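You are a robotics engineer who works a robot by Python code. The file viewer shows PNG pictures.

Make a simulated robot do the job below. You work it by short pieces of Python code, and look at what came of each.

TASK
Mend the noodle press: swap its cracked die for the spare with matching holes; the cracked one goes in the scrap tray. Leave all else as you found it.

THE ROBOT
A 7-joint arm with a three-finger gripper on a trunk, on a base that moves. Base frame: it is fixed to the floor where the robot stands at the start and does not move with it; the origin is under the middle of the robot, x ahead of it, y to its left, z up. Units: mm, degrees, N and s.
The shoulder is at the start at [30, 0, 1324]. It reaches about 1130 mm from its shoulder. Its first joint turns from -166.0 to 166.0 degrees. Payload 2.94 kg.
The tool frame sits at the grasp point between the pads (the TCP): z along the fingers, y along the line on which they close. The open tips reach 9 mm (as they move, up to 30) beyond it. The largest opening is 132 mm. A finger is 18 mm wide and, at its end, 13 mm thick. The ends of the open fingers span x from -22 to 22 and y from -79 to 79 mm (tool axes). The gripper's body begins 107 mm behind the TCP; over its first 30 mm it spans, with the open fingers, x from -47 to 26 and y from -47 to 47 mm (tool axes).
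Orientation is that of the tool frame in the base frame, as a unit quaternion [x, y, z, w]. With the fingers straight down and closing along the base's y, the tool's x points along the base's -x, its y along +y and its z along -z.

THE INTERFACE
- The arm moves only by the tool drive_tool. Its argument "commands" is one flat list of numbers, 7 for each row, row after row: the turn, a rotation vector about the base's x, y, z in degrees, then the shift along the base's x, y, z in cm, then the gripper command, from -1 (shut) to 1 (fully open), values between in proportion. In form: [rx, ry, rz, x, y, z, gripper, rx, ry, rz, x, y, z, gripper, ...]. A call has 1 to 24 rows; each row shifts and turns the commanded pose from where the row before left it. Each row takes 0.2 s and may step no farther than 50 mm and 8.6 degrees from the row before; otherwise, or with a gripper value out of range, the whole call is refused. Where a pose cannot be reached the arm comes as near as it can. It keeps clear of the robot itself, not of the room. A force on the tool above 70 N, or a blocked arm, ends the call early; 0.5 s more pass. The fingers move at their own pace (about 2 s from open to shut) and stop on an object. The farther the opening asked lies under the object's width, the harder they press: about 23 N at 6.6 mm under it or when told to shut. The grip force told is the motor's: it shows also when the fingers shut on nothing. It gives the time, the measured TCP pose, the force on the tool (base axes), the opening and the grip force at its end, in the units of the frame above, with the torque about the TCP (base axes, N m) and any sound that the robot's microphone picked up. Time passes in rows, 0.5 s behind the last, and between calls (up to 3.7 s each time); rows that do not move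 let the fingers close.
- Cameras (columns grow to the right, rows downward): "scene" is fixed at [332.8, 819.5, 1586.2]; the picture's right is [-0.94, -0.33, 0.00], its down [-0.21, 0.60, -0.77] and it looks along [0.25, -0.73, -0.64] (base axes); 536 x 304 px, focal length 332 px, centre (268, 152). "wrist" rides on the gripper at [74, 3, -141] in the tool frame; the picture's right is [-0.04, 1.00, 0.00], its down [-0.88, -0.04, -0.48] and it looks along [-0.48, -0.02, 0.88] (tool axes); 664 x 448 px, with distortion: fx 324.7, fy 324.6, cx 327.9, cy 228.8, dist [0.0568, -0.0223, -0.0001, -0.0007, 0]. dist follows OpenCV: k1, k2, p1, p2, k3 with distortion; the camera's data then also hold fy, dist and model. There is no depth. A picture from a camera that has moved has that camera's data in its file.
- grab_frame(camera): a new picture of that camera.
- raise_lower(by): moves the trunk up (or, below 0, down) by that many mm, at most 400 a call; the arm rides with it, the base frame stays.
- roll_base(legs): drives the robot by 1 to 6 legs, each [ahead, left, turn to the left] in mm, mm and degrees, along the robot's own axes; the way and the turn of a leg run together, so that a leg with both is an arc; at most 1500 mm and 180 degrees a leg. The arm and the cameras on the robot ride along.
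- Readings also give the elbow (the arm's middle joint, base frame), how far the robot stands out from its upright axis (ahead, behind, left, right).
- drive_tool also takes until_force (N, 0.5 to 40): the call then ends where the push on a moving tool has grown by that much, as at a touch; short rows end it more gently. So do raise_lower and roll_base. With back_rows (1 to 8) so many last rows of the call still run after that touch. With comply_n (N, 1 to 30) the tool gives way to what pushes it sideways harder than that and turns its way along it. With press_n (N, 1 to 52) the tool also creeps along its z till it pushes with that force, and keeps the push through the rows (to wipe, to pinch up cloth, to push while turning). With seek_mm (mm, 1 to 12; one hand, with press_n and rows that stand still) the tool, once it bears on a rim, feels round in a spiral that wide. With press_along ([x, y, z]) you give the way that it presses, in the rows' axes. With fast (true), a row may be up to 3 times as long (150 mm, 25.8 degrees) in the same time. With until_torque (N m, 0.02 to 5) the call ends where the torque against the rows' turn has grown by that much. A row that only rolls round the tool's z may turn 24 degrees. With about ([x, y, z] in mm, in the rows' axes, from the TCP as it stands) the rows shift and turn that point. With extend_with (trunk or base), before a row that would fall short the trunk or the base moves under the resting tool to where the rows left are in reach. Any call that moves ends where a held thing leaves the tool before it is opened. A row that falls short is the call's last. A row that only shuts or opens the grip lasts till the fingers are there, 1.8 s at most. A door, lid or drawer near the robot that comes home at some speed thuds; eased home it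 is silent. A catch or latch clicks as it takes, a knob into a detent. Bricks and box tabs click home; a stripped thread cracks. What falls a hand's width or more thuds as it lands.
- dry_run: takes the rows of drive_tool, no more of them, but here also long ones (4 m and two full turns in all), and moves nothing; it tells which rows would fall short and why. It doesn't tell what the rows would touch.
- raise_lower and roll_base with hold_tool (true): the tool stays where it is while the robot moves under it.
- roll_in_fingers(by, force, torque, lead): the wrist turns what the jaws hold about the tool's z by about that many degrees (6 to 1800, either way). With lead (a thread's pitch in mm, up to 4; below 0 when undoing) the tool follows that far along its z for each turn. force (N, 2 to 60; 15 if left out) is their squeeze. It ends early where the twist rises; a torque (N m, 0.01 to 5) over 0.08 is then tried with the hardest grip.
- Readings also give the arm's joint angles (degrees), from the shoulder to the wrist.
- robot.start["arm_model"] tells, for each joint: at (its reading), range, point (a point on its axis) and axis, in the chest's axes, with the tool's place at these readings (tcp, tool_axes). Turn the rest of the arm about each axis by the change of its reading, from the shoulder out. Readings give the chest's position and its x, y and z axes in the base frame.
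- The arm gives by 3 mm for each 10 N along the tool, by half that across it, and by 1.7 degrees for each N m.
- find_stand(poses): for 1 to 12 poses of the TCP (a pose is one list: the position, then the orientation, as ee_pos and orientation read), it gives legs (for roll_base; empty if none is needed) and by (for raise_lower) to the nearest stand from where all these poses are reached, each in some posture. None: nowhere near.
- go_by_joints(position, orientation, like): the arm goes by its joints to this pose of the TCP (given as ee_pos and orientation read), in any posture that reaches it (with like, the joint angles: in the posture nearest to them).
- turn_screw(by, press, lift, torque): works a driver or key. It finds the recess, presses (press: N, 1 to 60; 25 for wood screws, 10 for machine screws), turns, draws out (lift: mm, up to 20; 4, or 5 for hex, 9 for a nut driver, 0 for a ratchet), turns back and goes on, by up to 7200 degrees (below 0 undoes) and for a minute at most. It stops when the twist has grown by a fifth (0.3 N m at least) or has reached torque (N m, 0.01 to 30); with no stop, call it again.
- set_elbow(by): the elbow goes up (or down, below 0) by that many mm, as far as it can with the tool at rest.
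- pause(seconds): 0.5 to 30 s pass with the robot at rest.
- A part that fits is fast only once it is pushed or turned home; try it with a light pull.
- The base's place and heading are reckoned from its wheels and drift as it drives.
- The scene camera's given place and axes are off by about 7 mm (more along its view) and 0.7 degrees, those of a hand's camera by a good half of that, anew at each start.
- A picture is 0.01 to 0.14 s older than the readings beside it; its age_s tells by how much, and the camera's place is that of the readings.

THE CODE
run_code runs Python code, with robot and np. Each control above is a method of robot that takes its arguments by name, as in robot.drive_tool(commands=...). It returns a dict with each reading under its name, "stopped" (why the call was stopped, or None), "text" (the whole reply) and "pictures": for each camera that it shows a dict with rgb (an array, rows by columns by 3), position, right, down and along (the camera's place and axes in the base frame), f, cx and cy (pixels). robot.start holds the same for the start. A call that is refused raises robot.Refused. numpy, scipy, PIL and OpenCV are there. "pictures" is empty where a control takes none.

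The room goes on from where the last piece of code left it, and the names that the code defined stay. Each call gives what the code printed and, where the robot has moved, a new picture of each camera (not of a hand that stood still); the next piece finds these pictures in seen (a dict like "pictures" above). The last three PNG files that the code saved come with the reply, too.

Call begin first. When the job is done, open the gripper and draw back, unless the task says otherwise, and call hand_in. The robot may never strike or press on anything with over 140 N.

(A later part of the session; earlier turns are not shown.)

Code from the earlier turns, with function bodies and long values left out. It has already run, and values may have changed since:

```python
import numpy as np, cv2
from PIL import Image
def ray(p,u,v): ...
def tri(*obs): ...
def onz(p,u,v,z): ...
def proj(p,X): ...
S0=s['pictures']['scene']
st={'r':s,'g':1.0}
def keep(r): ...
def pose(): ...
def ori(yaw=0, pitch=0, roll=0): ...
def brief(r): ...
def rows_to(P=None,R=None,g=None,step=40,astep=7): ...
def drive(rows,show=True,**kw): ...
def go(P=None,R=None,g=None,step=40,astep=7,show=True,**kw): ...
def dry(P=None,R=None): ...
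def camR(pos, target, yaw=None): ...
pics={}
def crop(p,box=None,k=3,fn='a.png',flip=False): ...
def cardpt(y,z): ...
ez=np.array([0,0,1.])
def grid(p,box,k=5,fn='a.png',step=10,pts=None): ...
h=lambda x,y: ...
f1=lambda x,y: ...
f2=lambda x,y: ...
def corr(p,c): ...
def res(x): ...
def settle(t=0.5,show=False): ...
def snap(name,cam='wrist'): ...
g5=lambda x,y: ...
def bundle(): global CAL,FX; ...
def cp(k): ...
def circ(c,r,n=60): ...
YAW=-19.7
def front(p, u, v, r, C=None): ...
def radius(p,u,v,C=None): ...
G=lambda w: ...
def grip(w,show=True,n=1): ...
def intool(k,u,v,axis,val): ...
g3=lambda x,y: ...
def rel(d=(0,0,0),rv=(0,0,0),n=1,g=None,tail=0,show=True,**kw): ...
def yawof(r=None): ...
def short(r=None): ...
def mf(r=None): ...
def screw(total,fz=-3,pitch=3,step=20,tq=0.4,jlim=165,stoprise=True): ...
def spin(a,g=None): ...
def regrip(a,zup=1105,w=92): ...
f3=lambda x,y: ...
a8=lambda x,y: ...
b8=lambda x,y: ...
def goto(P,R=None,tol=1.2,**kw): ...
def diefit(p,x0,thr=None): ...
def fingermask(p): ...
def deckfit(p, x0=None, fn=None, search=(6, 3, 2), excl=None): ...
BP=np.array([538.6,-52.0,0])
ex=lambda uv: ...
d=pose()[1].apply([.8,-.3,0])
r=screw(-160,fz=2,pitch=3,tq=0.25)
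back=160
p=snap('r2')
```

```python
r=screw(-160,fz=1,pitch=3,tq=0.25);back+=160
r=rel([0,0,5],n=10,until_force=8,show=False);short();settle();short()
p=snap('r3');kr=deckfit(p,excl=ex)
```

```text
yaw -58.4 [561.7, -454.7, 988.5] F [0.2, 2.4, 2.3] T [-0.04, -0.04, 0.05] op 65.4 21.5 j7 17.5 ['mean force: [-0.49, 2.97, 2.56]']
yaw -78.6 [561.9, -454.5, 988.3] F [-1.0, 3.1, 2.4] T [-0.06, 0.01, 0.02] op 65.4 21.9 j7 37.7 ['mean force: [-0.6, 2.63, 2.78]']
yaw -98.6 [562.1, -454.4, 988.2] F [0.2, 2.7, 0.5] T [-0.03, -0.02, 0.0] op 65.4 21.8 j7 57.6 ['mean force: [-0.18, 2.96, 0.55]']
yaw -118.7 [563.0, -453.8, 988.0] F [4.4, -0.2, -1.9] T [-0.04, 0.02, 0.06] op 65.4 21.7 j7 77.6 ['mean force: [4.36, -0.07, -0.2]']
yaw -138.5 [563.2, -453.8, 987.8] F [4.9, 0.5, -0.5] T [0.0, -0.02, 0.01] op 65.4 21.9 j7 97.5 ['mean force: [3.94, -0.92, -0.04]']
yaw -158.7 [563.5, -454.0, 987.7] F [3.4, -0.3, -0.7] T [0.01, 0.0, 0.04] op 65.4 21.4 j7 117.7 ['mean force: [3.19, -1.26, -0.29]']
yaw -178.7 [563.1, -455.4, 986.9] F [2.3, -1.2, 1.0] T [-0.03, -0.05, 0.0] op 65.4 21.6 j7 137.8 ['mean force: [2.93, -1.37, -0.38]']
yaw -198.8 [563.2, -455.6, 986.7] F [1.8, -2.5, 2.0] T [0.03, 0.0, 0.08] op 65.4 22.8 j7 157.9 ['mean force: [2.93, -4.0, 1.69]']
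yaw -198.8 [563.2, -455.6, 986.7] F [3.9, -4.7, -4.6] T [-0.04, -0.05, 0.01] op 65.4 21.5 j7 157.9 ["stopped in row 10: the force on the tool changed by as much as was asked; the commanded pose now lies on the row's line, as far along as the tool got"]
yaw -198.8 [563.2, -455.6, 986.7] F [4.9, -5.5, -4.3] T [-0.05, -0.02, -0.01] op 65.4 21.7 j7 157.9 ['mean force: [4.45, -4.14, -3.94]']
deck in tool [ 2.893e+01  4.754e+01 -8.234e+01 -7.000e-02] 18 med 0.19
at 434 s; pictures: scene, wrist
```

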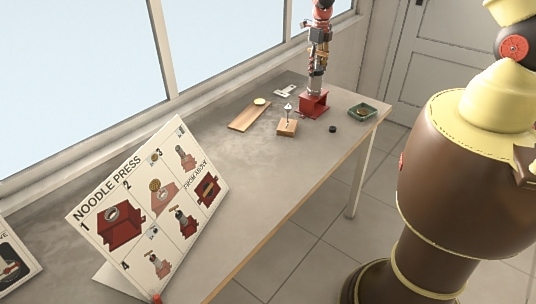

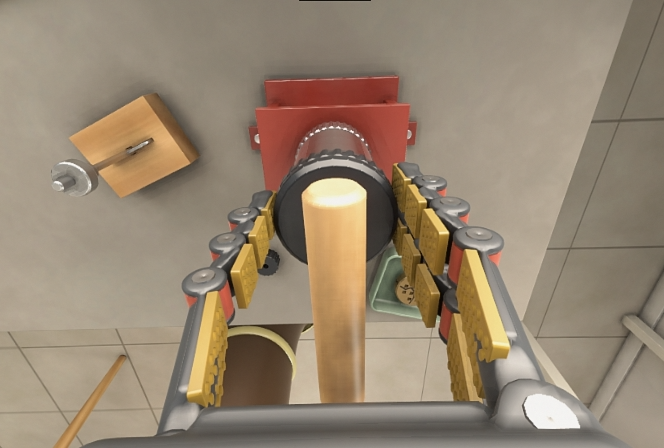

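```python
rel([.3,-.3,-1],tail=2,show=False);short()
PC=np.array([562.9,-454.5,0])
for i in range(2):
    if not regrip(180):break
    r=screw(-180,fz=1,pitch=3,tq=0.25);back+=180
    if r['stopped']:break
print(back)
```

```text
yaw -198.8 [563.2, -455.6, 986.7] F [4.4, -5.0, -2.4] T [-0.03, -0.04, 0.03] op 65.4 21.1 j7 157.9 ['mean force: [4.16, -5.31, -3.08]']
yaw -18.5 [561.4, -454.3, 987.7] F [0.0, -0.5, -0.7] T [0.0, 0.0, 0.0] op 92.3 0.0 j7 -22.2 []
yaw -18.6 [560.8, -454.1, 987.3] F [-1.3, -4.4, -0.4] T [-0.02, 0.02, 0.01] op 65.3 22.2 j7 -21.8 ['mean force: [-0.93, -2.91, -0.25]']
yaw -38.6 [561.0, -453.7, 987.1] F [-2.5, -4.6, 2.1] T [0.04, -0.04, -0.01] op 65.3 22.3 j7 -1.7 ['mean force: [-2.08, -4.36, 1.44]']
yaw -58.4 [561.9, -453.4, 986.7] F [-3.0, -2.0, 1.4] T [0.0, 0.01, 0.04] op 65.3 22.2 j7 17.9 ['mean force: [-2.13, -1.88, 1.5]']
yaw -79.0 [562.2, -453.2, 986.6] F [1.4, -0.7, 2.2] T [-0.03, -0.01, -0.02] op 65.3 22.3 j7 38.3 ['mean force: [0.48, -0.94, 2.52]']
yaw -98.8 [562.9, -453.3, 987.0] F [-0.1, 2.1, 4.0] T [-0.02, -0.05, 0.02] op 65.3 22.6 j7 58.0 ['mean force: [1.07, 1.06, 2.71]']
yaw -118.8 [563.2, -453.3, 986.8] F [4.8, -0.9, 0.7] T [-0.01, -0.02, 0.03] op 65.3 22.9 j7 77.9 ['mean force: [4.75, -0.58, 0.67]']
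yaw -138.9 [563.5, -453.4, 986.5] F [2.4, 0.2, 1.2] T [-0.04, -0.07, 0.01] op 65.3 22.6 j7 98.0 ['mean force: [2.85, 0.67, -0.36]']
yaw -159.0 [563.8, -453.6, 986.3] F [1.2, 0.0, 2.7] T [-0.03, -0.02, 0.0] op 65.3 22.6 j7 118.1 ['mean force: [2.84, -0.92, 1.4]']
yaw -178.9 [563.5, -455.4, 986.9] F [2.3, -2.0, -0.2] T [-0.04, -0.03, 0.05] op 65.3 23.1 j7 138.2 ['mean force: [2.6, -1.68, 0.06]']
yaw -198.8 [563.5, -455.8, 986.8] F [2.2, -2.4, 0.3] T [-0.03, -0.05, 0.04] op 65.3 22.4 j7 157.9 ['mean force: [2.38, -1.78, -0.11]']
yaw -18.9 [562.6, -455.7, 987.1] F [0.3, -0.1, -0.6] T [-0.01, 0.02, 0.0] op 92.4 0.1 j7 -21.9 []
yaw -18.9 [563.1, -455.4, 987.4] F [0.2, 2.5, 0.4] T [0.0, -0.03, -0.01] op 65.2 22.6 j7 -22.0 ['mean force: [0.36, 0.86, 0.17]']
yaw -38.6 [562.8, -455.6, 987.2] F [0.2, 2.5, 0.4] T [0.01, -0.03, -0.01] op 65.2 22.3 j7 -2.3 ['mean force: [0.13, 2.48, 0.08]']
yaw -58.8 [562.6, -455.7, 987.0] F [-1.4, 2.1, 2.4] T [0.0, -0.02, 0.02] op 65.2 22.0 j7 18.0 ['mean force: [-2.91, 1.38, 2.86]']
yaw -78.8 [562.3, -455.7, 986.9] F [-3.0, -1.9, -0.5] T [0.01, -0.05, 0.02] op 65.2 22.6 j7 38.1 ['mean force: [-2.62, -0.15, 0.08]']
yaw -98.6 [561.7, -454.5, 987.1] F [-2.8, 0.2, 0.1] T [-0.01, -0.06, 0.01] op 65.2 22.6 j7 57.7 ['mean force: [-2.85, -0.13, 0.41]']
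yaw -118.8 [561.4, -454.3, 986.9] F [-1.5, -1.9, -0.3] T [-0.02, -0.06, 0.07] op 65.2 22.5 j7 78.0 ['mean force: [-2.23, -1.74, 0.43]']
yaw -138.9 [561.2, -454.0, 986.8] F [-3.4, 1.7, 3.2] T [-0.05, -0.02, 0.01] op 65.2 22.6 j7 98.0 ['mean force: [-2.96, 1.1, 2.29]']
yaw -159.0 [562.3, -454.8, 985.9] F [-3.1, 0.6, 0.7] T [-0.09, -0.06, 0.06] op 65.2 22.7 j7 118.1 ['mean force: [-2.65, 0.6, 1.0]']
yaw -178.9 [562.3, -454.5, 985.7] F [-3.1, 3.1, 2.9] T [-0.08, -0.07, 0.06] op 65.2 22.2 j7 138.2 ['mean force: [-3.26, 3.41, 3.14]']
yaw -198.9 [562.5, -455.4, 986.0] F [0.5, 3.0, 1.1] T [-0.03, -0.04, 0.01] op 65.2 22.3 j7 158.1 ['mean force: [0.12, 2.47, 0.34]']
680
at 484 s; pictures: scene, wrist
```

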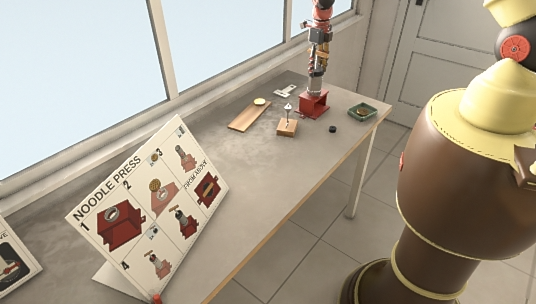

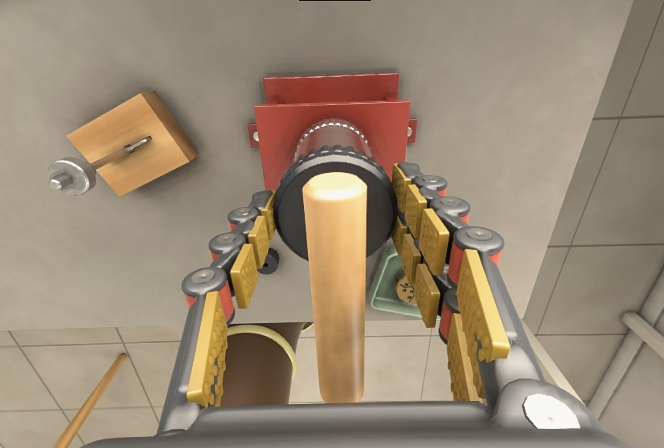

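```python
def regrip(a,z,zup=1105,w=92):
    y0=yawof()
    grip(w,show=False)
    go(PC+ez*zup,None,step=25,show=False)
    spin(a);settle()
    go(PC+ez*(z+50),ori(y0+a),step=20,show=False);settle()
    r=go(PC+ez*z,ori(y0+a),step=10,until_force=4,show=False);short()
    if r['stopped']:return False
    grip(70,show=False);grip(-1,n=4,show=False);short();return True
if regrip(180,982.5):
    r=screw(-60,fz=0,pitch=3,tq=0.25)
    for i in range(10):
        if r['stopped'] or r['ft_torque'][2]>0.36:break
        r=screw(-4,fz=0,pitch=3,step=4,tq=0.4)
```

```text
yaw -19.1 [562.6, -455.3, 981.2] F [-0.4, 0.2, -0.9] T [-0.01, 0.02, -0.02] op 91.5 0.1 j7 -21.7 []
yaw -19.2 [563.9, -455.3, 980.9] F [-1.0, -2.8, 0.1] T [-0.03, -0.03, 0.02] op 65.3 22.6 j7 -21.4 ['mean force: [-1.14, -1.92, 0.16]']
yaw -38.8 [563.6, -455.7, 980.7] F [-1.6, -2.8, -0.6] T [-0.04, -0.05, 0.15] op 65.3 22.0 j7 -1.8 ['mean force: [-2.3, -3.12, 0.02]']
yaw -58.7 [562.2, -455.6, 980.0] F [-3.4, -3.2, 0.8] T [-0.05, -0.04, 0.34] op 65.3 22.2 j7 18.0 ['mean force: [-2.26, -2.82, 0.09]']
yaw -60.9 [561.6, -452.8, 979.9] F [-1.8, 4.9, 2.3] T [-0.07, 0.06, -0.24] op 64.9 22.7 j7 20.5 ['stopped in row 2: the torque grew by the amount asked; the commanded pose is now the measured one']
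at 502 s; pictures: scene, wrist
```

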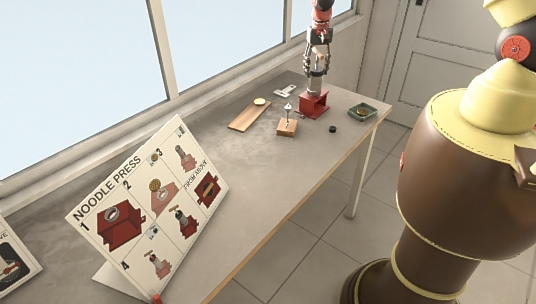

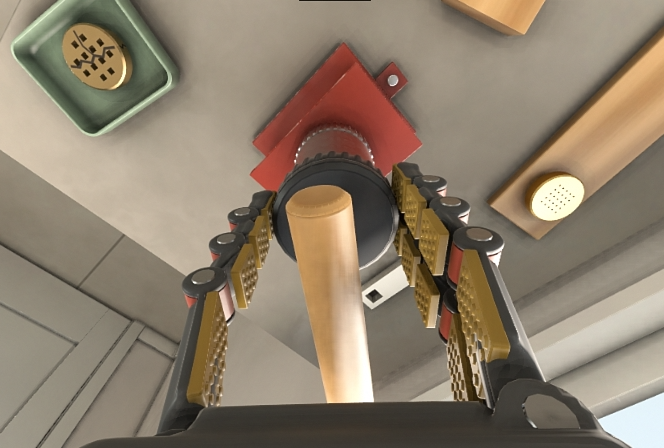

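```python
grip(80,show=False);settle()
PC=np.array([562.8,-454.6,0])
goto(PC+ez*982.5,ori(-66),step=5)
p=snap('u0');crop(p,(200,20,470,420),3,'a.png')
grip(70,show=False);grip(-1,n=4,show=False);short()
r=screw(20,fz=0,pitch=3,step=5,tq=0.7)
r=screw(169,fz=-2,pitch=3,tq=0.4)
p=snap('u1')
```

```text
yaw -65.9 [562.0, -454.8, 983.0] F [-0.9, 0.9, 0.3] T [0.0, -0.03, 0.04] op 80.3 0.0 j7 25.3 ['mean force: [0.1, -0.31, -0.09]']
yaw -65.9 [562.2, -454.6, 983.0] F [0.4, 2.1, -0.4] T [-0.05, 0.0, -0.03] op 64.9 22.1 j7 25.5 ['mean force: [0.17, 0.53, 0.28]']
yaw -61.6 [562.2, -454.7, 983.0] F [0.0, 2.9, 0.1] T [-0.06, -0.01, -0.35] op 64.9 22.8 j7 21.3 ['mean force: [0.43, 2.67, 0.73]']
yaw -56.3 [562.1, -454.6, 983.1] F [1.6, -0.7, -0.1] T [0.0, -0.04, -0.25] op 64.9 22.2 j7 16.0 ['mean force: [1.4, 0.17, -0.03]']
yaw -51.1 [562.1, -454.6, 983.1] F [2.1, -2.8, 0.5] T [-0.04, -0.04, -0.19] op 64.9 22.4 j7 10.9 ['mean force: [1.65, -1.44, 0.11]']
yaw -46.3 [562.2, -454.6, 983.2] F [-0.4, -2.8, 1.0] T [-0.05, -0.07, -0.16] op 64.9 22.2 j7 6.1 ['mean force: [-0.05, -2.68, -0.06]']
yaw -26.2 [562.2, -454.6, 983.3] F [-3.0, -1.7, -0.5] T [-0.06, -0.07, -0.03] op 64.9 22.4 j7 -14.0 ['mean force: [-2.53, -0.45, -0.46]']
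yaw -6.1 [562.1, -454.7, 983.5] F [0.7, 0.9, -3.5] T [-0.05, -0.07, 0.0] op 64.9 22.8 j7 -34.2 ['mean force: [-0.06, 0.18, -2.78]']
yaw 14.3 [562.5, -454.9, 983.9] F [1.1, 2.2, -1.8] T [-0.04, -0.05, -0.03] op 64.9 22.7 j7 -54.6 ['mean force: [0.35, 2.43, -2.42]']
yaw 34.3 [562.5, -454.8, 984.0] F [1.6, -1.9, -1.8] T [-0.01, -0.01, -0.02] op 64.9 21.9 j7 -74.6 ['mean force: [1.15, -1.3, -1.91]']
yaw 54.3 [562.5, -454.9, 984.2] F [1.7, -0.5, -1.6] T [-0.01, -0.05, 0.02] op 64.9 22.4 j7 -94.7 ['mean force: [1.91, -1.12, -1.85]']
yaw 74.2 [562.5, -454.9, 984.4] F [-1.1, 0.3, -1.7] T [-0.02, 0.01, 0.01] op 64.9 22.5 j7 -114.8 ['mean force: [-1.1, -0.24, -1.43]']
yaw -265.9 [562.8, -454.9, 983.6] F [-2.8, -2.9, -2.1] T [-0.03, -0.07, -0.05] op 64.9 22.5 j7 -134.7 ['mean force: [-2.21, -2.73, -1.95]']
yaw -245.8 [562.8, -454.9, 983.8] F [0.5, -2.7, -2.9] T [-0.01, -0.04, 0.04] op 64.9 22.4 j7 -155.1 ['mean force: [-0.12, -2.39, -2.22]']
yaw -237.2 [562.9, -454.9, 983.9] F [-2.4, -2.1, -3.7] T [-0.05, -0.09, 0.01] op 64.9 22.5 j7 -163.7 ['mean force: [-2.2, -1.01, -3.96]']
at 523 s; pictures: scene, wrist, a.png
```

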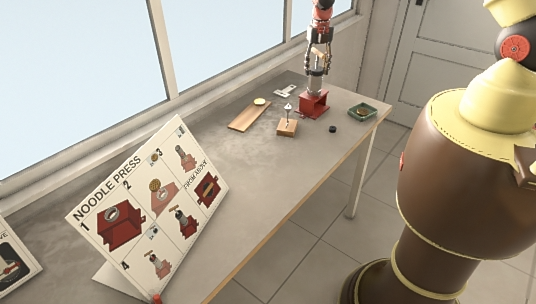

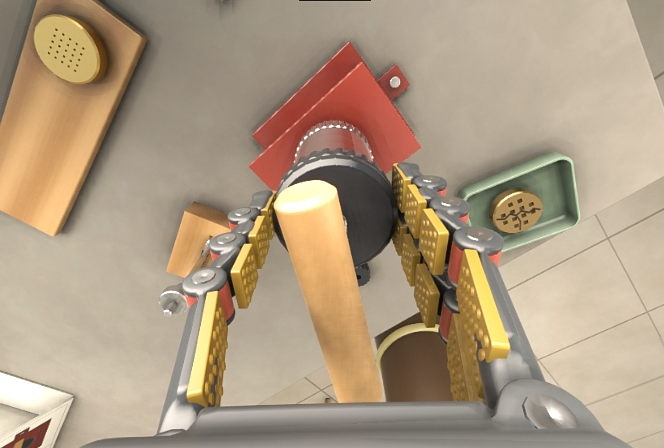

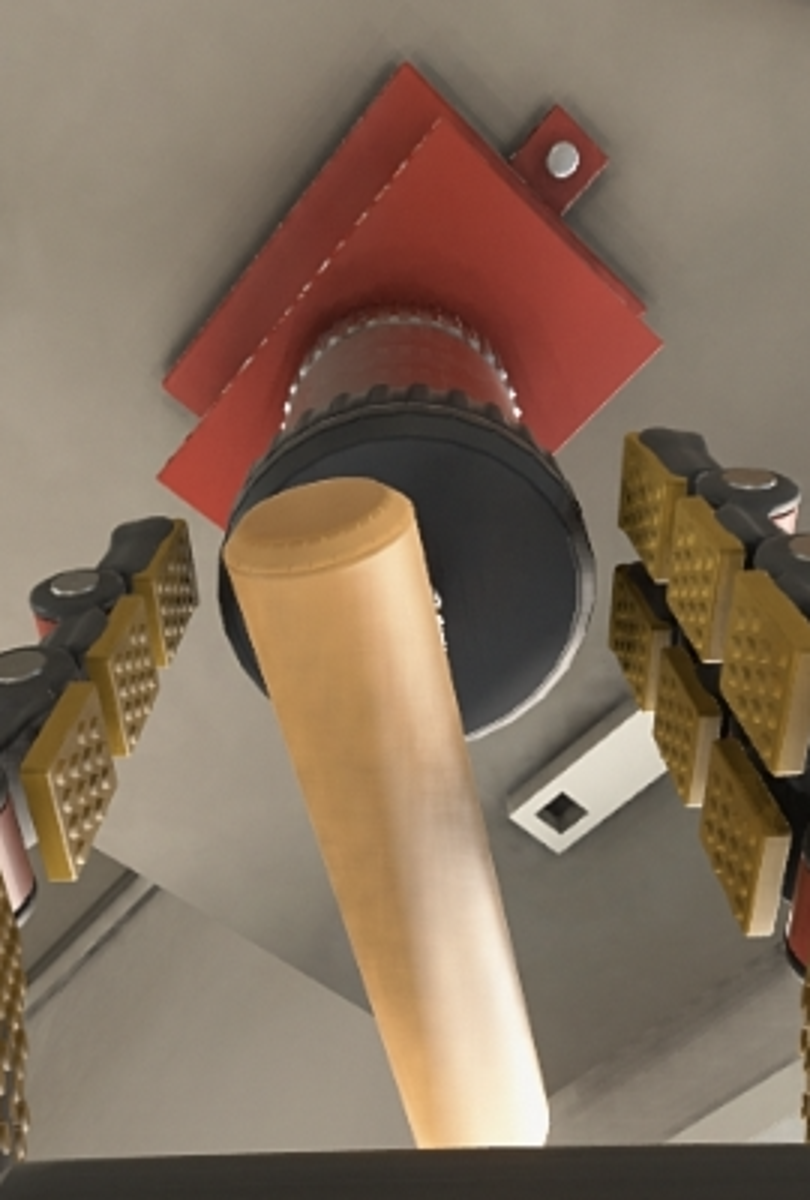

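```python
for z in(984,985.5,987):
    if not regrip(-180,z):break
    r=screw(180,fz=-3 if z<987 else -5.5,pitch=3,tq=0.4,step=30,jlim=168)
    if r['stopped']:break
r=rel([0,0,4],n=8,until_force=7,show=False);short();settle();short()
p=snap('u2')
```

```text
yaw -57.1 [563.9, -454.9, 980.2] F [-0.5, 0.3, -0.2] T [0.03, 0.02, 0.0] op 92.4 0.0 j7 16.7 []
yaw -57.6 [563.7, -455.9, 980.8] F [-1.7, -3.2, 0.9] T [-0.01, -0.03, -0.02] op 64.6 22.5 j7 17.1 ['mean force: [-1.88, -1.66, 0.25]']
yaw -27.4 [564.0, -455.6, 981.1] F [-0.6, -3.5, -1.2] T [-0.05, -0.04, -0.05] op 64.6 22.2 j7 -13.1 ['mean force: [-1.75, -3.14, -1.76]']
yaw 2.6 [563.8, -454.0, 980.8] F [-2.5, -0.8, -2.0] T [-0.1, -0.05, -0.03] op 64.6 22.2 j7 -43.3 ['mean force: [-2.35, -1.33, -2.11]']
yaw 32.5 [563.7, -453.7, 981.1] F [-2.9, 0.3, -2.9] T [-0.04, -0.12, -0.07] op 64.6 21.9 j7 -73.4 ['mean force: [-2.79, -0.32, -3.59]']
yaw 62.4 [563.6, -454.7, 981.8] F [-2.9, 0.5, -0.6] T [-0.04, -0.07, -0.04] op 64.6 22.9 j7 -103.2 ['mean force: [-3.53, -0.01, -1.75]']
yaw -267.4 [563.1, -454.5, 982.1] F [-0.6, 1.4, -4.0] T [-0.07, -0.03, 0.02] op 64.6 22.4 j7 -133.5 ['mean force: [-0.99, 1.01, -4.2]']
yaw -237.6 [562.3, -453.8, 982.6] F [-3.3, 0.8, -3.4] T [-0.03, -0.02, -0.05] op 64.6 22.9 j7 -163.1 ['mean force: [-3.66, 1.71, -3.15]']
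yaw -57.9 [564.2, -453.9, 985.6] F [-0.4, -0.1, -0.9] T [-0.02, -0.01, 0.0] op 92.1 0.1 j7 17.5 []
yaw -57.9 [562.4, -453.8, 987.3] F [-0.1, 3.1, -0.1] T [-0.07, -0.06, 0.02] op 64.7 22.2 j7 17.0 ['mean force: [0.02, 1.06, 0.17]']
yaw -27.9 [562.3, -454.0, 987.6] F [0.4, 2.7, 0.3] T [-0.06, -0.08, 0.02] op 64.7 22.9 j7 -12.9 ['mean force: [0.5, 2.04, -0.09]']
yaw 2.3 [563.2, -455.7, 986.8] F [-3.0, 1.5, 0.5] T [-0.06, -0.09, -0.03] op 64.7 22.7 j7 -42.9 ['mean force: [-3.29, 1.39, -0.27]']
yaw 32.4 [563.3, -455.9, 987.0] F [3.4, -1.7, -4.5] T [-0.02, -0.05, -0.05] op 64.7 22.5 j7 -73.0 ['mean force: [2.53, -2.39, -5.0]']
yaw 62.3 [563.6, -456.0, 987.3] F [-1.2, -3.5, -2.4] T [-0.03, -0.02, -0.05] op 64.7 22.5 j7 -102.7 ['mean force: [-0.74, -3.75, -3.23]']
yaw -267.7 [562.9, -455.2, 988.4] F [1.8, -1.4, -3.1] T [-0.03, -0.01, -0.02] op 64.7 23.0 j7 -132.6 ['mean force: [2.42, -2.12, -3.17]']
yaw -237.6 [563.1, -455.1, 988.7] F [1.8, 0.4, -4.0] T [-0.06, -0.06, 0.02] op 64.7 23.0 j7 -162.8 ['mean force: [1.81, -0.82, -2.8]']
yaw -57.5 [561.7, -454.6, 987.3] F [0.1, 0.5, 0.2] T [0.04, -0.01, 0.01] op 92.1 0.0 j7 16.9 []
yaw -57.8 [562.3, -454.6, 987.5] F [1.1, -1.9, 0.2] T [-0.04, -0.03, 0.0] op 64.9 22.8 j7 17.0 ['mean force: [0.86, -0.73, 0.12]']
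yaw -27.9 [561.6, -453.7, 986.7] F [-0.2, -3.5, 0.3] T [-0.05, -0.02, -0.05] op 64.9 22.3 j7 -12.8 ['mean force: [0.03, -3.52, 0.31]']
yaw 2.3 [561.6, -454.0, 987.0] F [0.0, -4.7, -2.7] T [-0.06, -0.07, -0.05] op 64.9 22.1 j7 -42.9 ['mean force: [1.2, -3.97, -1.66]']
yaw 32.2 [561.7, -454.2, 987.2] F [3.3, -5.6, -2.8] T [-0.01, -0.04, -0.02] op 64.9 22.5 j7 -72.6 ['mean force: [3.36, -5.9, -2.62]']
yaw 62.3 [563.7, -454.5, 987.6] F [1.8, -5.0, -3.9] T [-0.09, -0.08, -0.06] op 64.9 22.8 j7 -102.6 ['mean force: [1.59, -4.81, -4.4]']
yaw -267.9 [564.0, -454.6, 987.9] F [1.6, -4.3, -4.1] T [-0.03, -0.09, -0.05] op 64.9 22.7 j7 -132.7 ['mean force: [1.56, -4.69, -3.84]']
yaw -237.8 [563.3, -455.7, 991.2] F [0.5, 0.2, -5.0] T [-0.03, 0.02, 0.02] op 64.9 22.4 j7 -162.8 ['mean force: [-0.12, 0.04, -4.04]']
yaw -237.9 [563.3, -455.5, 993.8] F [0.3, 0.3, -4.6] T [0.2, -0.02, -0.01] op 64.9 22.1 j7 -163.0 []
yaw -237.9 [563.3, -455.5, 993.6] F [0.0, 0.9, -4.9] T [0.09, -0.01, -0.01] op 64.9 22.2 j7 -163.0 ['mean force: [0.28, 0.92, -4.07]']
at 598 s; pictures: scene, wrist
```

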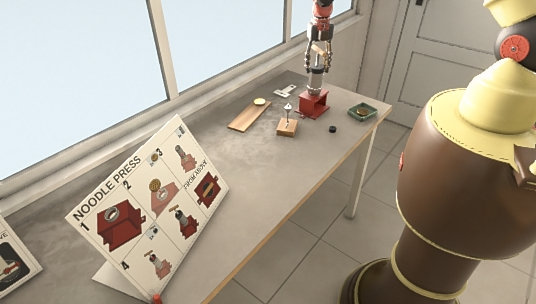

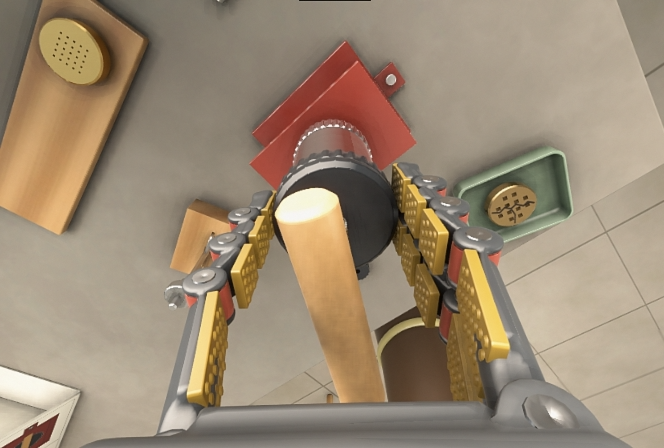

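```python
r=rel([0,0,4],n=4,until_force=4,show=False);short()
for i in range(4):
    f=mf();r=rel([f[0]*.15,f[1]*.15,0],[0,0,-57.5/4],n=2,tail=2,show=False,until_torque=.2);short()
    if r['stopped']:break
r=rel([0,0,-13],n=20,until_force=3,show=False);short();settle();short()
p=snap('u3');kr=deckfit(p,excl=ex)
```

```text
yaw -237.7 [561.5, -454.3, 997.0] F [-0.9, 0.3, -4.1] T [-0.02, 0.01, 0.01] op 64.9 22.8 j7 -162.8 []
yaw -252.0 [561.9, -454.8, 997.1] F [-0.4, 0.1, -4.2] T [0.01, -0.02, -0.01] op 64.9 22.6 j7 -148.6 ['mean force: [0.48, -0.13, -4.39]']
yaw -266.5 [563.8, -456.3, 998.0] F [0.6, -0.1, -4.0] T [0.02, 0.02, -0.01] op 64.9 22.5 j7 -133.9 ['mean force: [0.01, -0.12, -4.47]']
yaw 79.0 [563.3, -456.5, 998.3] F [-0.5, 0.4, -4.2] T [0.01, 0.04, -0.01] op 64.9 23.3 j7 -119.4 ['mean force: [0.15, 0.49, -4.52]']
yaw 64.8 [562.0, -454.9, 997.0] F [-0.6, 1.2, -3.6] T [0.06, -0.05, 0.03] op 64.9 22.9 j7 -105.3 ['mean force: [-0.07, -0.12, -4.75]']
yaw 64.9 [563.5, -455.0, 995.0] F [0.2, 0.4, 1.2] T [0.08, 0.01, -0.01] op 64.9 22.5 j7 -105.5 ["stopped in row 10: the force on the tool changed by as much as was asked; the commanded pose now lies on the row's line, as far along as the tool got"]
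yaw 64.6 [563.5, -454.9, 995.0] F [-0.2, 0.4, 0.3] T [0.08, 0.0, 0.02] op 64.9 22.1 j7 -105.5 ['mean force: [-0.19, 0.07, 0.59]']
deck in tool [-8.0000e-02  1.1600e+00  1.3396e+02 -1.8000e-01] 34 med 0.2
at 606 s; pictures: scene, wrist
```

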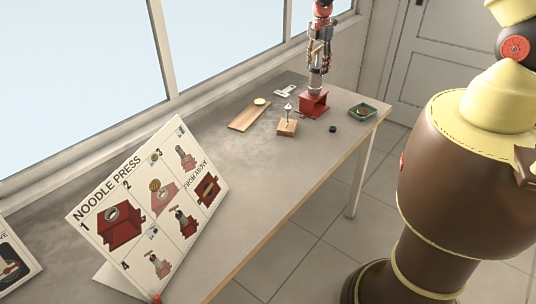

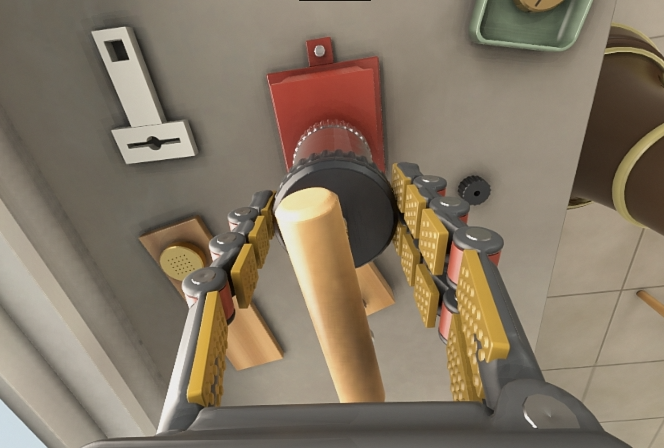

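```python
rel([0,0,3],n=2,show=False)
rel([.4,1.2,0],tail=3,show=False);short()
r=rel([0,0,-13],n=20,until_force=3,show=False);short();settle();short()
p=snap('u4')
```

```text
yaw 64.8 [563.3, -454.1, 995.5] F [-0.8, 0.8, -4.8] T [0.0, 0.03, -0.02] op 64.9 22.6 j7 -105.2 ['mean force: [-0.06, 0.19, -4.28]']
yaw 64.8 [563.5, -454.8, 988.8] F [0.7, -3.1, -4.0] T [0.05, -0.03, 0.01] op 64.9 22.4 j7 -105.2 ["stopped in row 16: the force on the tool changed by as much as was asked; the commanded pose now lies on the row's line, as far along as the tool got"]
yaw 64.8 [563.5, -454.8, 988.8] F [-0.3, -2.9, -2.7] T [0.02, 0.02, 0.01] op 64.9 22.3 j7 -105.2 ['mean force: [0.39, -2.36, -2.88]']
at 612 s; pictures: scene, wrist
```

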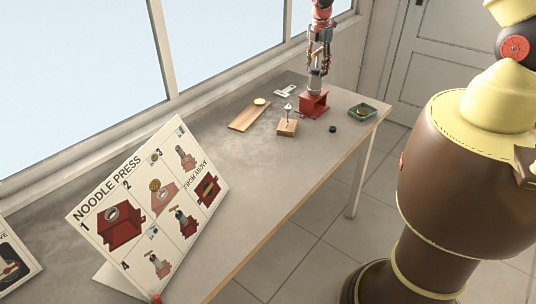

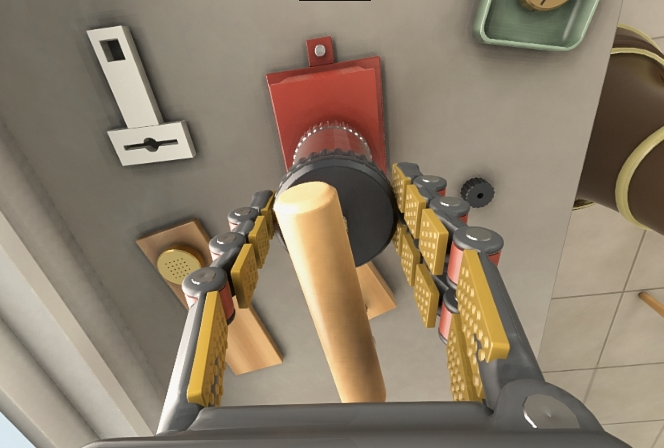

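```python
rel([0,-.2,-1.2],tail=3,show=False);short()
r=screw(-260,fz=2,pitch=3,tq=0.25);back=260
if not r['stopped']:
  for a,z in((188,986),(180,984.5)):
    if not regrip(a,z):break
    r=screw(-180,fz=1,pitch=3,tq=0.25,step=30);back+=180
    if r['stopped']:break
print(back);p=snap('u5')
```

```text
yaw 64.8 [563.6, -454.8, 988.8] F [-2.3, -3.1, -1.5] T [0.02, 0.02, 0.0] op 64.9 22.2 j7 -105.1 ['mean force: [-1.42, -2.98, -1.26]']
yaw 44.7 [563.4, -454.8, 988.6] F [0.9, -1.6, -0.9] T [0.02, 0.02, 0.01] op 64.9 22.5 j7 -85.2 ['mean force: [0.42, -1.68, -0.68]']
yaw 24.6 [563.4, -454.8, 988.4] F [-1.7, 1.6, 2.3] T [0.0, -0.02, 0.05] op 64.9 22.4 j7 -65.5 ['mean force: [-1.24, 1.08, 1.8]']
yaw 4.7 [562.7, -454.4, 987.5] F [-1.9, 1.8, 2.7] T [-0.07, -0.04, 0.05] op 64.9 22.5 j7 -45.6 ['mean force: [-2.74, 1.63, 2.87]']
yaw -15.6 [562.6, -454.3, 987.4] F [-0.3, -0.7, 2.6] T [0.0, 0.0, 0.05] op 64.9 22.0 j7 -25.6 ['mean force: [-0.37, -0.27, 2.43]']
yaw -35.5 [562.6, -454.2, 987.2] F [-2.1, 1.0, 0.3] T [-0.04, -0.03, 0.01] op 64.9 22.8 j7 -5.6 ['mean force: [-2.03, 1.26, 0.68]']
yaw -55.4 [562.6, -454.1, 987.0] F [-0.2, 2.0, 3.2] T [0.0, -0.04, 0.03] op 64.9 22.8 j7 14.2 ['mean force: [-0.67, 1.68, 2.52]']
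yaw -75.5 [563.3, -455.7, 987.4] F [1.6, -0.9, 0.7] T [-0.05, -0.04, 0.01] op 64.9 22.4 j7 34.3 ['mean force: [1.69, -0.89, -0.04]']
yaw -95.4 [563.3, -455.7, 987.2] F [0.3, 0.5, 2.7] T [-0.01, -0.06, 0.03] op 64.9 22.5 j7 54.2 ['mean force: [0.72, 0.76, 2.58]']
yaw -115.4 [563.4, -455.7, 987.1] F [1.5, 1.1, 0.7] T [-0.05, -0.08, 0.0] op 64.9 22.6 j7 74.4 ['mean force: [1.15, 1.25, 1.18]']
yaw -135.3 [563.5, -455.6, 986.9] F [2.0, -1.5, 2.5] T [-0.01, -0.04, 0.02] op 64.9 22.9 j7 94.6 ['mean force: [2.21, -1.36, 1.51]']
yaw -155.5 [562.2, -455.2, 986.6] F [1.2, 0.6, 3.1] T [-0.06, -0.04, 0.01] op 64.9 22.2 j7 114.9 ['mean force: [1.36, 0.21, 2.69]']
yaw -175.5 [562.3, -455.3, 986.4] F [0.4, 1.8, 2.3] T [-0.03, -0.03, 0.06] op 64.9 22.6 j7 135.1 ['mean force: [0.93, 1.13, 2.95]']
yaw -195.7 [562.4, -455.4, 986.3] F [1.0, 2.2, 2.7] T [-0.05, -0.05, 0.03] op 64.9 21.8 j7 155.4 ['mean force: [0.41, 1.76, 2.87]']
yaw -7.5 [563.2, -454.4, 984.5] F [-0.1, -0.4, -0.3] T [-0.05, -0.01, 0.01] op 92.0 0.2 j7 -33.0 []
yaw -7.5 [563.5, -455.1, 986.0] F [1.0, -2.2, 0.5] T [-0.04, -0.06, -0.06] op 65.3 22.5 j7 -33.0 ['mean force: [0.62, -0.45, 0.06]']
yaw -37.3 [563.2, -455.6, 985.8] F [-1.6, -3.6, 0.2] T [0.0, -0.04, 0.08] op 65.3 22.1 j7 -3.4 ['mean force: [-1.05, -3.95, 0.23]']
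yaw -67.4 [563.5, -455.8, 985.4] F [-5.5, -0.5, 3.8] T [-0.03, -0.1, 0.07] op 65.3 22.5 j7 26.6 ['mean force: [-4.2, -1.0, 3.2]']
yaw -97.4 [562.1, -455.1, 986.1] F [-3.9, -4.2, 3.0] T [-0.06, -0.09, 0.06] op 65.3 21.9 j7 56.5 ['mean force: [-3.67, -3.75, 2.98]']
yaw -127.3 [562.1, -455.6, 985.7] F [-2.1, -0.5, 0.5] T [-0.03, -0.12, 0.04] op 65.3 22.3 j7 86.3 ['mean force: [-2.3, -1.1, 1.25]']
yaw -157.3 [561.9, -455.3, 984.4] F [-5.4, 2.7, 2.4] T [-0.08, -0.1, 0.01] op 65.3 22.3 j7 116.5 ['mean force: [-4.15, 1.83, 1.69]']
yaw -187.2 [562.6, -454.2, 984.5] F [-3.3, 2.2, 2.5] T [-0.08, -0.05, 0.05] op 65.3 21.8 j7 146.7 ['mean force: [-3.13, 2.91, 2.02]']
yaw -7.6 [563.4, -455.2, 984.4] F [-0.2, -0.7, -0.5] T [-0.03, 0.02, 0.03] op 92.5 0.2 j7 -33.4 []
yaw -7.7 [563.8, -454.7, 984.8] F [1.1, -1.8, 0.8] T [-0.04, -0.03, 0.02] op 65.3 22.3 j7 -33.3 ['mean force: [0.65, -0.59, 0.03]']
yaw -37.7 [563.5, -455.1, 984.6] F [0.9, -0.8, 0.2] T [-0.03, -0.02, 0.03] op 65.3 22.0 j7 -3.2 ['mean force: [1.2, -0.29, 0.06]']
yaw -67.2 [563.1, -455.2, 984.3] F [1.7, -1.1, 2.4] T [-0.02, -0.02, 0.03] op 65.3 22.2 j7 26.4 ['mean force: [0.97, -0.85, 2.3]']
yaw -97.5 [563.5, -455.2, 984.2] F [-0.4, -2.8, 1.0] T [-0.03, -0.03, -0.01] op 65.3 22.2 j7 56.9 ['mean force: [-0.73, -1.67, 1.09]']
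yaw -127.5 [563.2, -455.0, 983.9] F [-2.2, -0.7, 0.9] T [0.0, -0.08, 0.05] op 65.3 22.1 j7 87.0 ['mean force: [-1.76, -1.62, 1.06]']
yaw -157.4 [562.8, -453.9, 982.3] F [-1.6, -1.6, 0.7] T [-0.08, -0.07, 0.04] op 65.3 21.9 j7 116.8 ['mean force: [-2.33, 0.13, 1.33]']
yaw -187.2 [562.9, -453.5, 982.0] F [-3.3, 1.1, 0.1] T [-0.11, -0.09, 0.02] op 65.3 22.0 j7 146.9 ['mean force: [-3.34, 2.15, 0.4]']
620
at 678 s; pictures: scene, wrist
```

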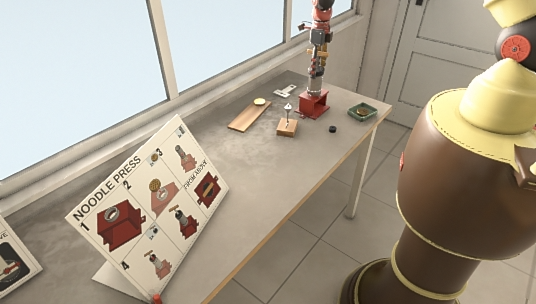

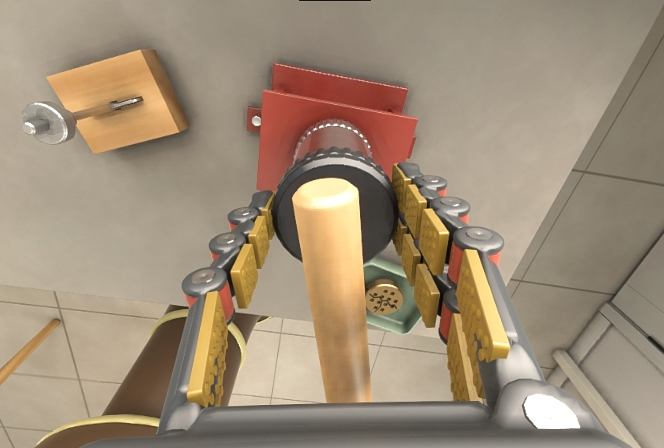

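```python
if regrip(182,982.5):
    r=screw(-70,fz=0,pitch=3,tq=0.25,step=17.5)
    for i in range(30):
        T=st['r']['ft_torque'][2]
        if r['stopped'] or T>0.55:break
        a=4 if T<.2 else 1.5
        f=mf();r=rel([f[0]*.08,f[1]*.08,-a/120],[0,0,-a],n=2,tail=3,show=False);short()
    p=snap('u6');short()
```

```text
yaw -5.5 [563.5, -455.1, 981.8] F [0.5, -0.1, -0.1] T [-0.05, -0.01, 0.02] op 92.4 0.2 j7 -34.8 []
yaw -5.6 [563.4, -454.1, 981.5] F [1.8, -1.7, -0.3] T [-0.03, -0.02, -0.01] op 64.6 22.6 j7 -34.8 ['mean force: [0.74, -0.69, 0.07]']
yaw -22.8 [563.3, -454.2, 981.4] F [0.4, -3.5, 0.5] T [-0.03, -0.07, 0.03] op 64.6 22.6 j7 -17.4 ['mean force: [1.11, -2.94, -0.22]']
yaw -40.5 [563.2, -454.3, 981.2] F [-1.0, -3.3, 0.3] T [-0.04, -0.07, 0.06] op 64.6 22.3 j7 0.2 ['mean force: [-1.24, -3.09, 0.77]']
yaw -57.9 [563.0, -454.3, 981.1] F [-2.9, -1.4, 1.0] T [0.15, -0.02, 0.06] op 64.6 22.4 j7 17.6 ['mean force: [-2.37, -1.05, 0.85]']
yaw -75.5 [562.8, -456.4, 981.0] F [-2.7, -0.8, 0.3] T [-0.06, -0.09, 0.06] op 64.6 21.9 j7 34.9 ['mean force: [-2.88, -0.79, 0.24]']
yaw -79.1 [562.8, -456.4, 981.0] F [-0.1, 1.4, 0.5] T [-0.08, -0.05, 0.08] op 64.6 22.2 j7 38.6 ['mean force: [-0.21, 1.18, 0.08]']
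yaw -83.1 [562.7, -456.4, 981.0] F [1.6, 1.9, -3.2] T [-0.07, -0.04, 0.1] op 64.6 22.7 j7 42.4 ['mean force: [0.83, 2.46, -2.29]']
yaw -86.9 [562.7, -456.4, 980.9] F [-2.2, 1.4, 1.0] T [-0.02, -0.03, 0.15] op 64.6 22.4 j7 46.3 ['mean force: [-1.97, 1.41, -0.21]']
yaw -91.1 [562.7, -456.3, 980.9] F [0.5, -1.1, 0.6] T [-0.02, -0.03, 0.19] op 64.6 22.3 j7 50.4 ['mean force: [-0.52, -0.72, 0.12]']
yaw -94.9 [562.6, -456.3, 980.9] F [0.6, -2.6, 0.0] T [-0.01, -0.03, 0.26] op 64.6 22.5 j7 54.3 ['mean force: [1.02, -2.5, 0.04]']
yaw -96.3 [562.6, -456.3, 980.9] F [1.4, -2.6, 0.0] T [-0.06, -0.07, 0.28] op 64.6 22.3 j7 55.8 ['mean force: [1.98, -2.72, -0.09]']
yaw -97.7 [562.6, -456.3, 980.8] F [0.7, 4.6, 0.1] T [-0.04, -0.08, 0.29] op 64.6 22.7 j7 57.0 ['mean force: [0.35, 1.25, -0.19]']
yaw -99.1 [562.6, -456.3, 980.8] F [0.2, 2.5, 0.4] T [-0.03, -0.05, 0.3] op 64.6 22.8 j7 58.3 ['mean force: [0.01, 3.0, 0.12]']
yaw -100.7 [562.6, -456.3, 980.8] F [0.5, 3.3, -3.8] T [-0.04, -0.07, 0.3] op 64.6 21.8 j7 60.0 ['mean force: [0.67, 2.1, -3.06]']
yaw -102.4 [562.6, -456.3, 980.8] F [-1.0, 1.2, -2.9] T [0.01, -0.08, 0.32] op 64.6 21.4 j7 61.6 ['mean force: [-1.02, 1.28, -3.42]']
yaw -103.6 [562.6, -456.3, 980.8] F [-2.9, -1.7, -0.1] T [-0.03, -0.05, 0.34] op 64.6 22.0 j7 63.0 ['mean force: [-2.33, -2.25, -0.55]']
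yaw -105.3 [562.6, -456.3, 980.8] F [-0.6, 1.6, -0.1] T [-0.03, -0.06, 0.3] op 64.6 22.0 j7 64.5 ['mean force: [-1.02, 0.69, -0.3]']
yaw -106.4 [562.5, -456.2, 980.8] F [2.0, -1.3, -3.4] T [-0.02, -0.04, 0.37] op 64.6 22.6 j7 65.7 ['mean force: [1.4, -1.28, -2.79]']
yaw -107.4 [562.7, -454.4, 981.8] F [1.6, 1.0, -1.6] T [0.17, 0.12, 0.71] op 64.6 22.7 j7 67.1 ['mean force: [1.63, 1.16, -2.86]']
yaw -107.4 [562.7, -454.4, 981.8] F [1.7, 2.1, -3.5] T [0.16, 0.1, 0.7] op 64.6 22.4 j7 67.1 ['mean force: [1.86, 1.52, -3.16]']
at 715 s; pictures: scene, wrist
```

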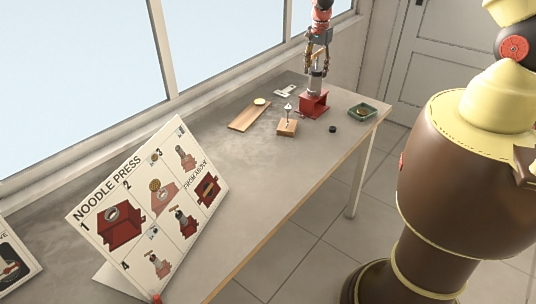

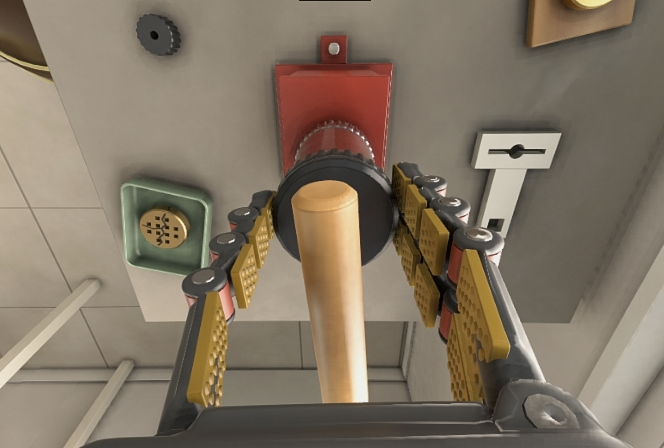

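```python
grip(72,show=False);short();grip(92,show=False);short()
go(PC+ez*1110,None,step=20,show=False,until_force=4);short()
grip(132,show=False)
go([440,-405,1110],ori(YAW,10),show=False)
T=np.array([555,-447,920.]);ea=np.array([np.cos(np.radians(-20.5)),np.sin(np.radians(-20.5)),0])
P,R=camR(T-ea*270+ez*150,T)
goto(P,R)
p=snap('side3')
a=np.hstack([pics[k]['rgb'][70:400,230:440][::-1,::-1] for k in('side1','side3')]);Image.fromarray(a).resize((1680,1320),Image.BICUBIC).save('a.png')
```

```text
yaw -108.8 [562.3, -454.4, 981.9] F [0.1, -0.2, 0.4] T [0.01, -0.02, -0.01] op 72.3 0.0 j7 68.5 ['mean force: [0.25, 0.81, -3.06]']
yaw -108.8 [561.8, -455.3, 981.0] F [-0.7, 0.6, -0.3] T [0.0, -0.02, -0.01] op 92.4 0.1 j7 68.5 ['mean force: [0.19, -0.24, 0.15]']
yaw -108.8 [563.3, -455.1, 1110.1] F [-0.2, -0.7, 0.7] T [0.01, 0.02, 0.03] op 92.4 0.1 j7 68.5 []
yaw -20.2 [431.5, -404.5, 989.0] F [0.0, -0.1, 0.4] T [-0.01, 0.01, 0.04] op 132.2 0.1 j7 -109.3 ['mean force: [0.27, -0.3, -0.07]']
at 732 s; pictures: scene, wrist, a.png
```

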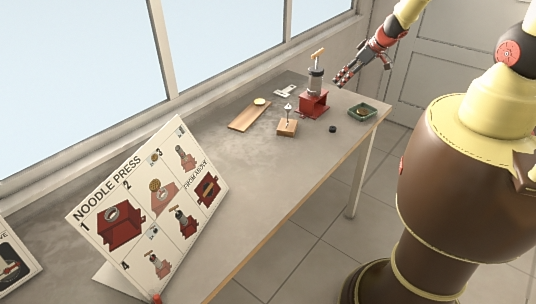

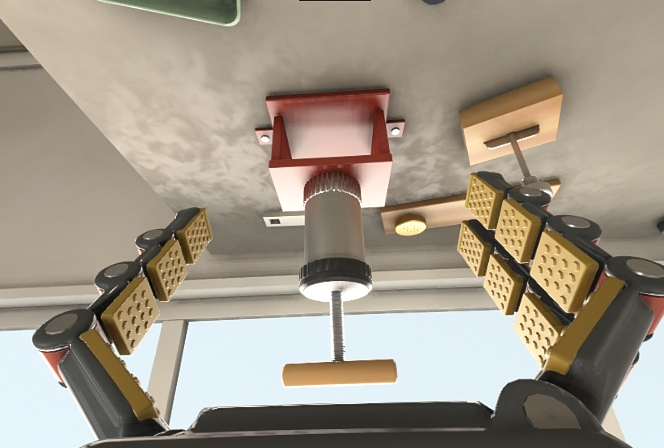

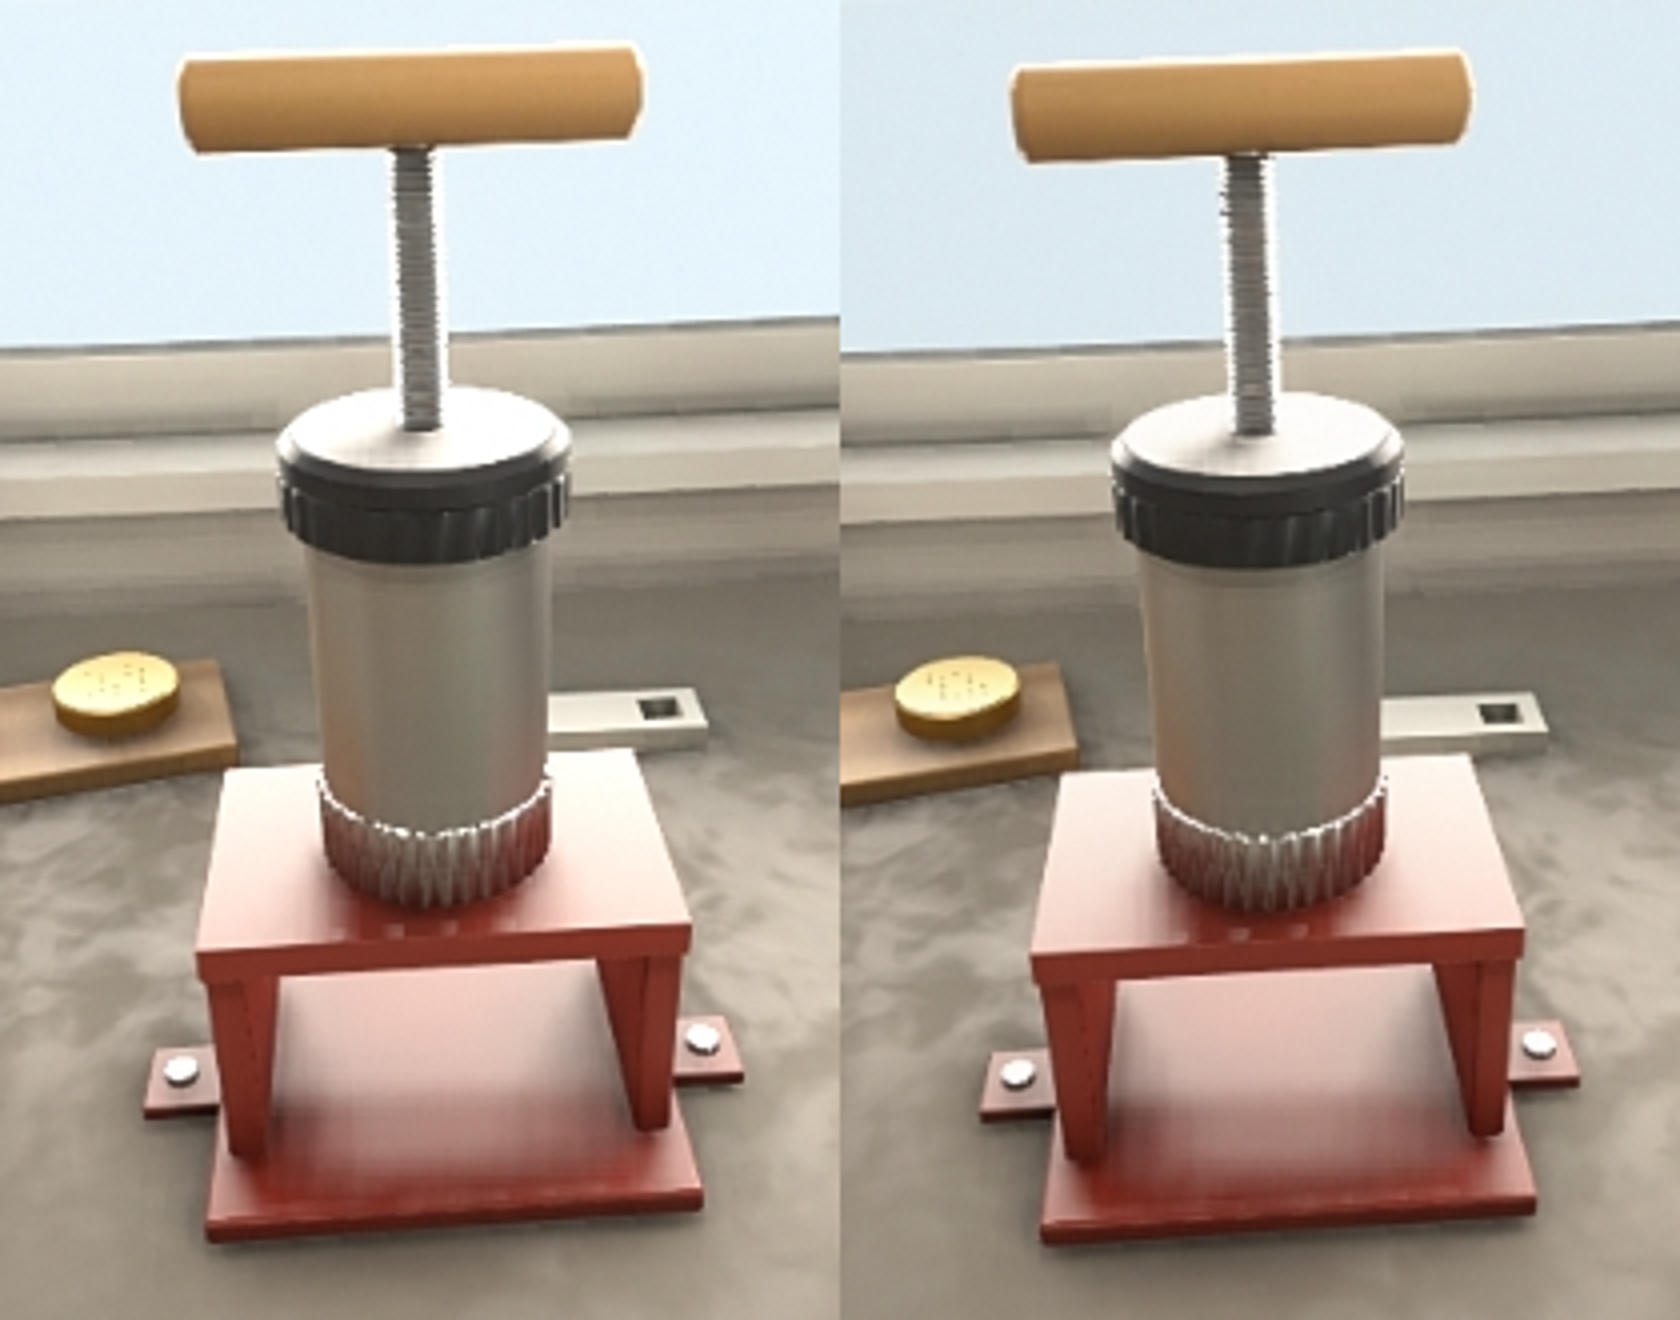

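```python
go([400,-390,1100],ori(YAW,15),show=False)
goto(np.array([380,-385,1150.]),ori(-19.2))
p=snap('end');q=snap('send','scene')
a=np.vstack([pics[k]['rgb'][50:370,150:540][::-1,::-1] for k in('w1','end')]);Image.fromarray(a).resize((975,1600),Image.BICUBIC).save('a.png')
go([250,-420,1160],None,show=False);short();q=snap('send','scene')
Image.fromarray(np.vstack([S0['rgb'],q['rgb']])).resize((1340,1520),Image.BICUBIC).save('b.png')
```

```text
yaw -19.1 [379.6, -383.9, 1150.4] F [0.7, -0.1, 0.1] T [0.0, 0.03, -0.04] op 132.2 0.1 j7 -29.1 ['mean force: [0.02, 0.01, -0.08]']
yaw -19.1 [248.3, -421.1, 1158.7] F [0.7, -0.2, 0.2] T [0.05, -0.01, 0.01] op 132.2 0.0 j7 -44.2 []
at 739 s; pictures: scene, wrist, a.png, b.png
```

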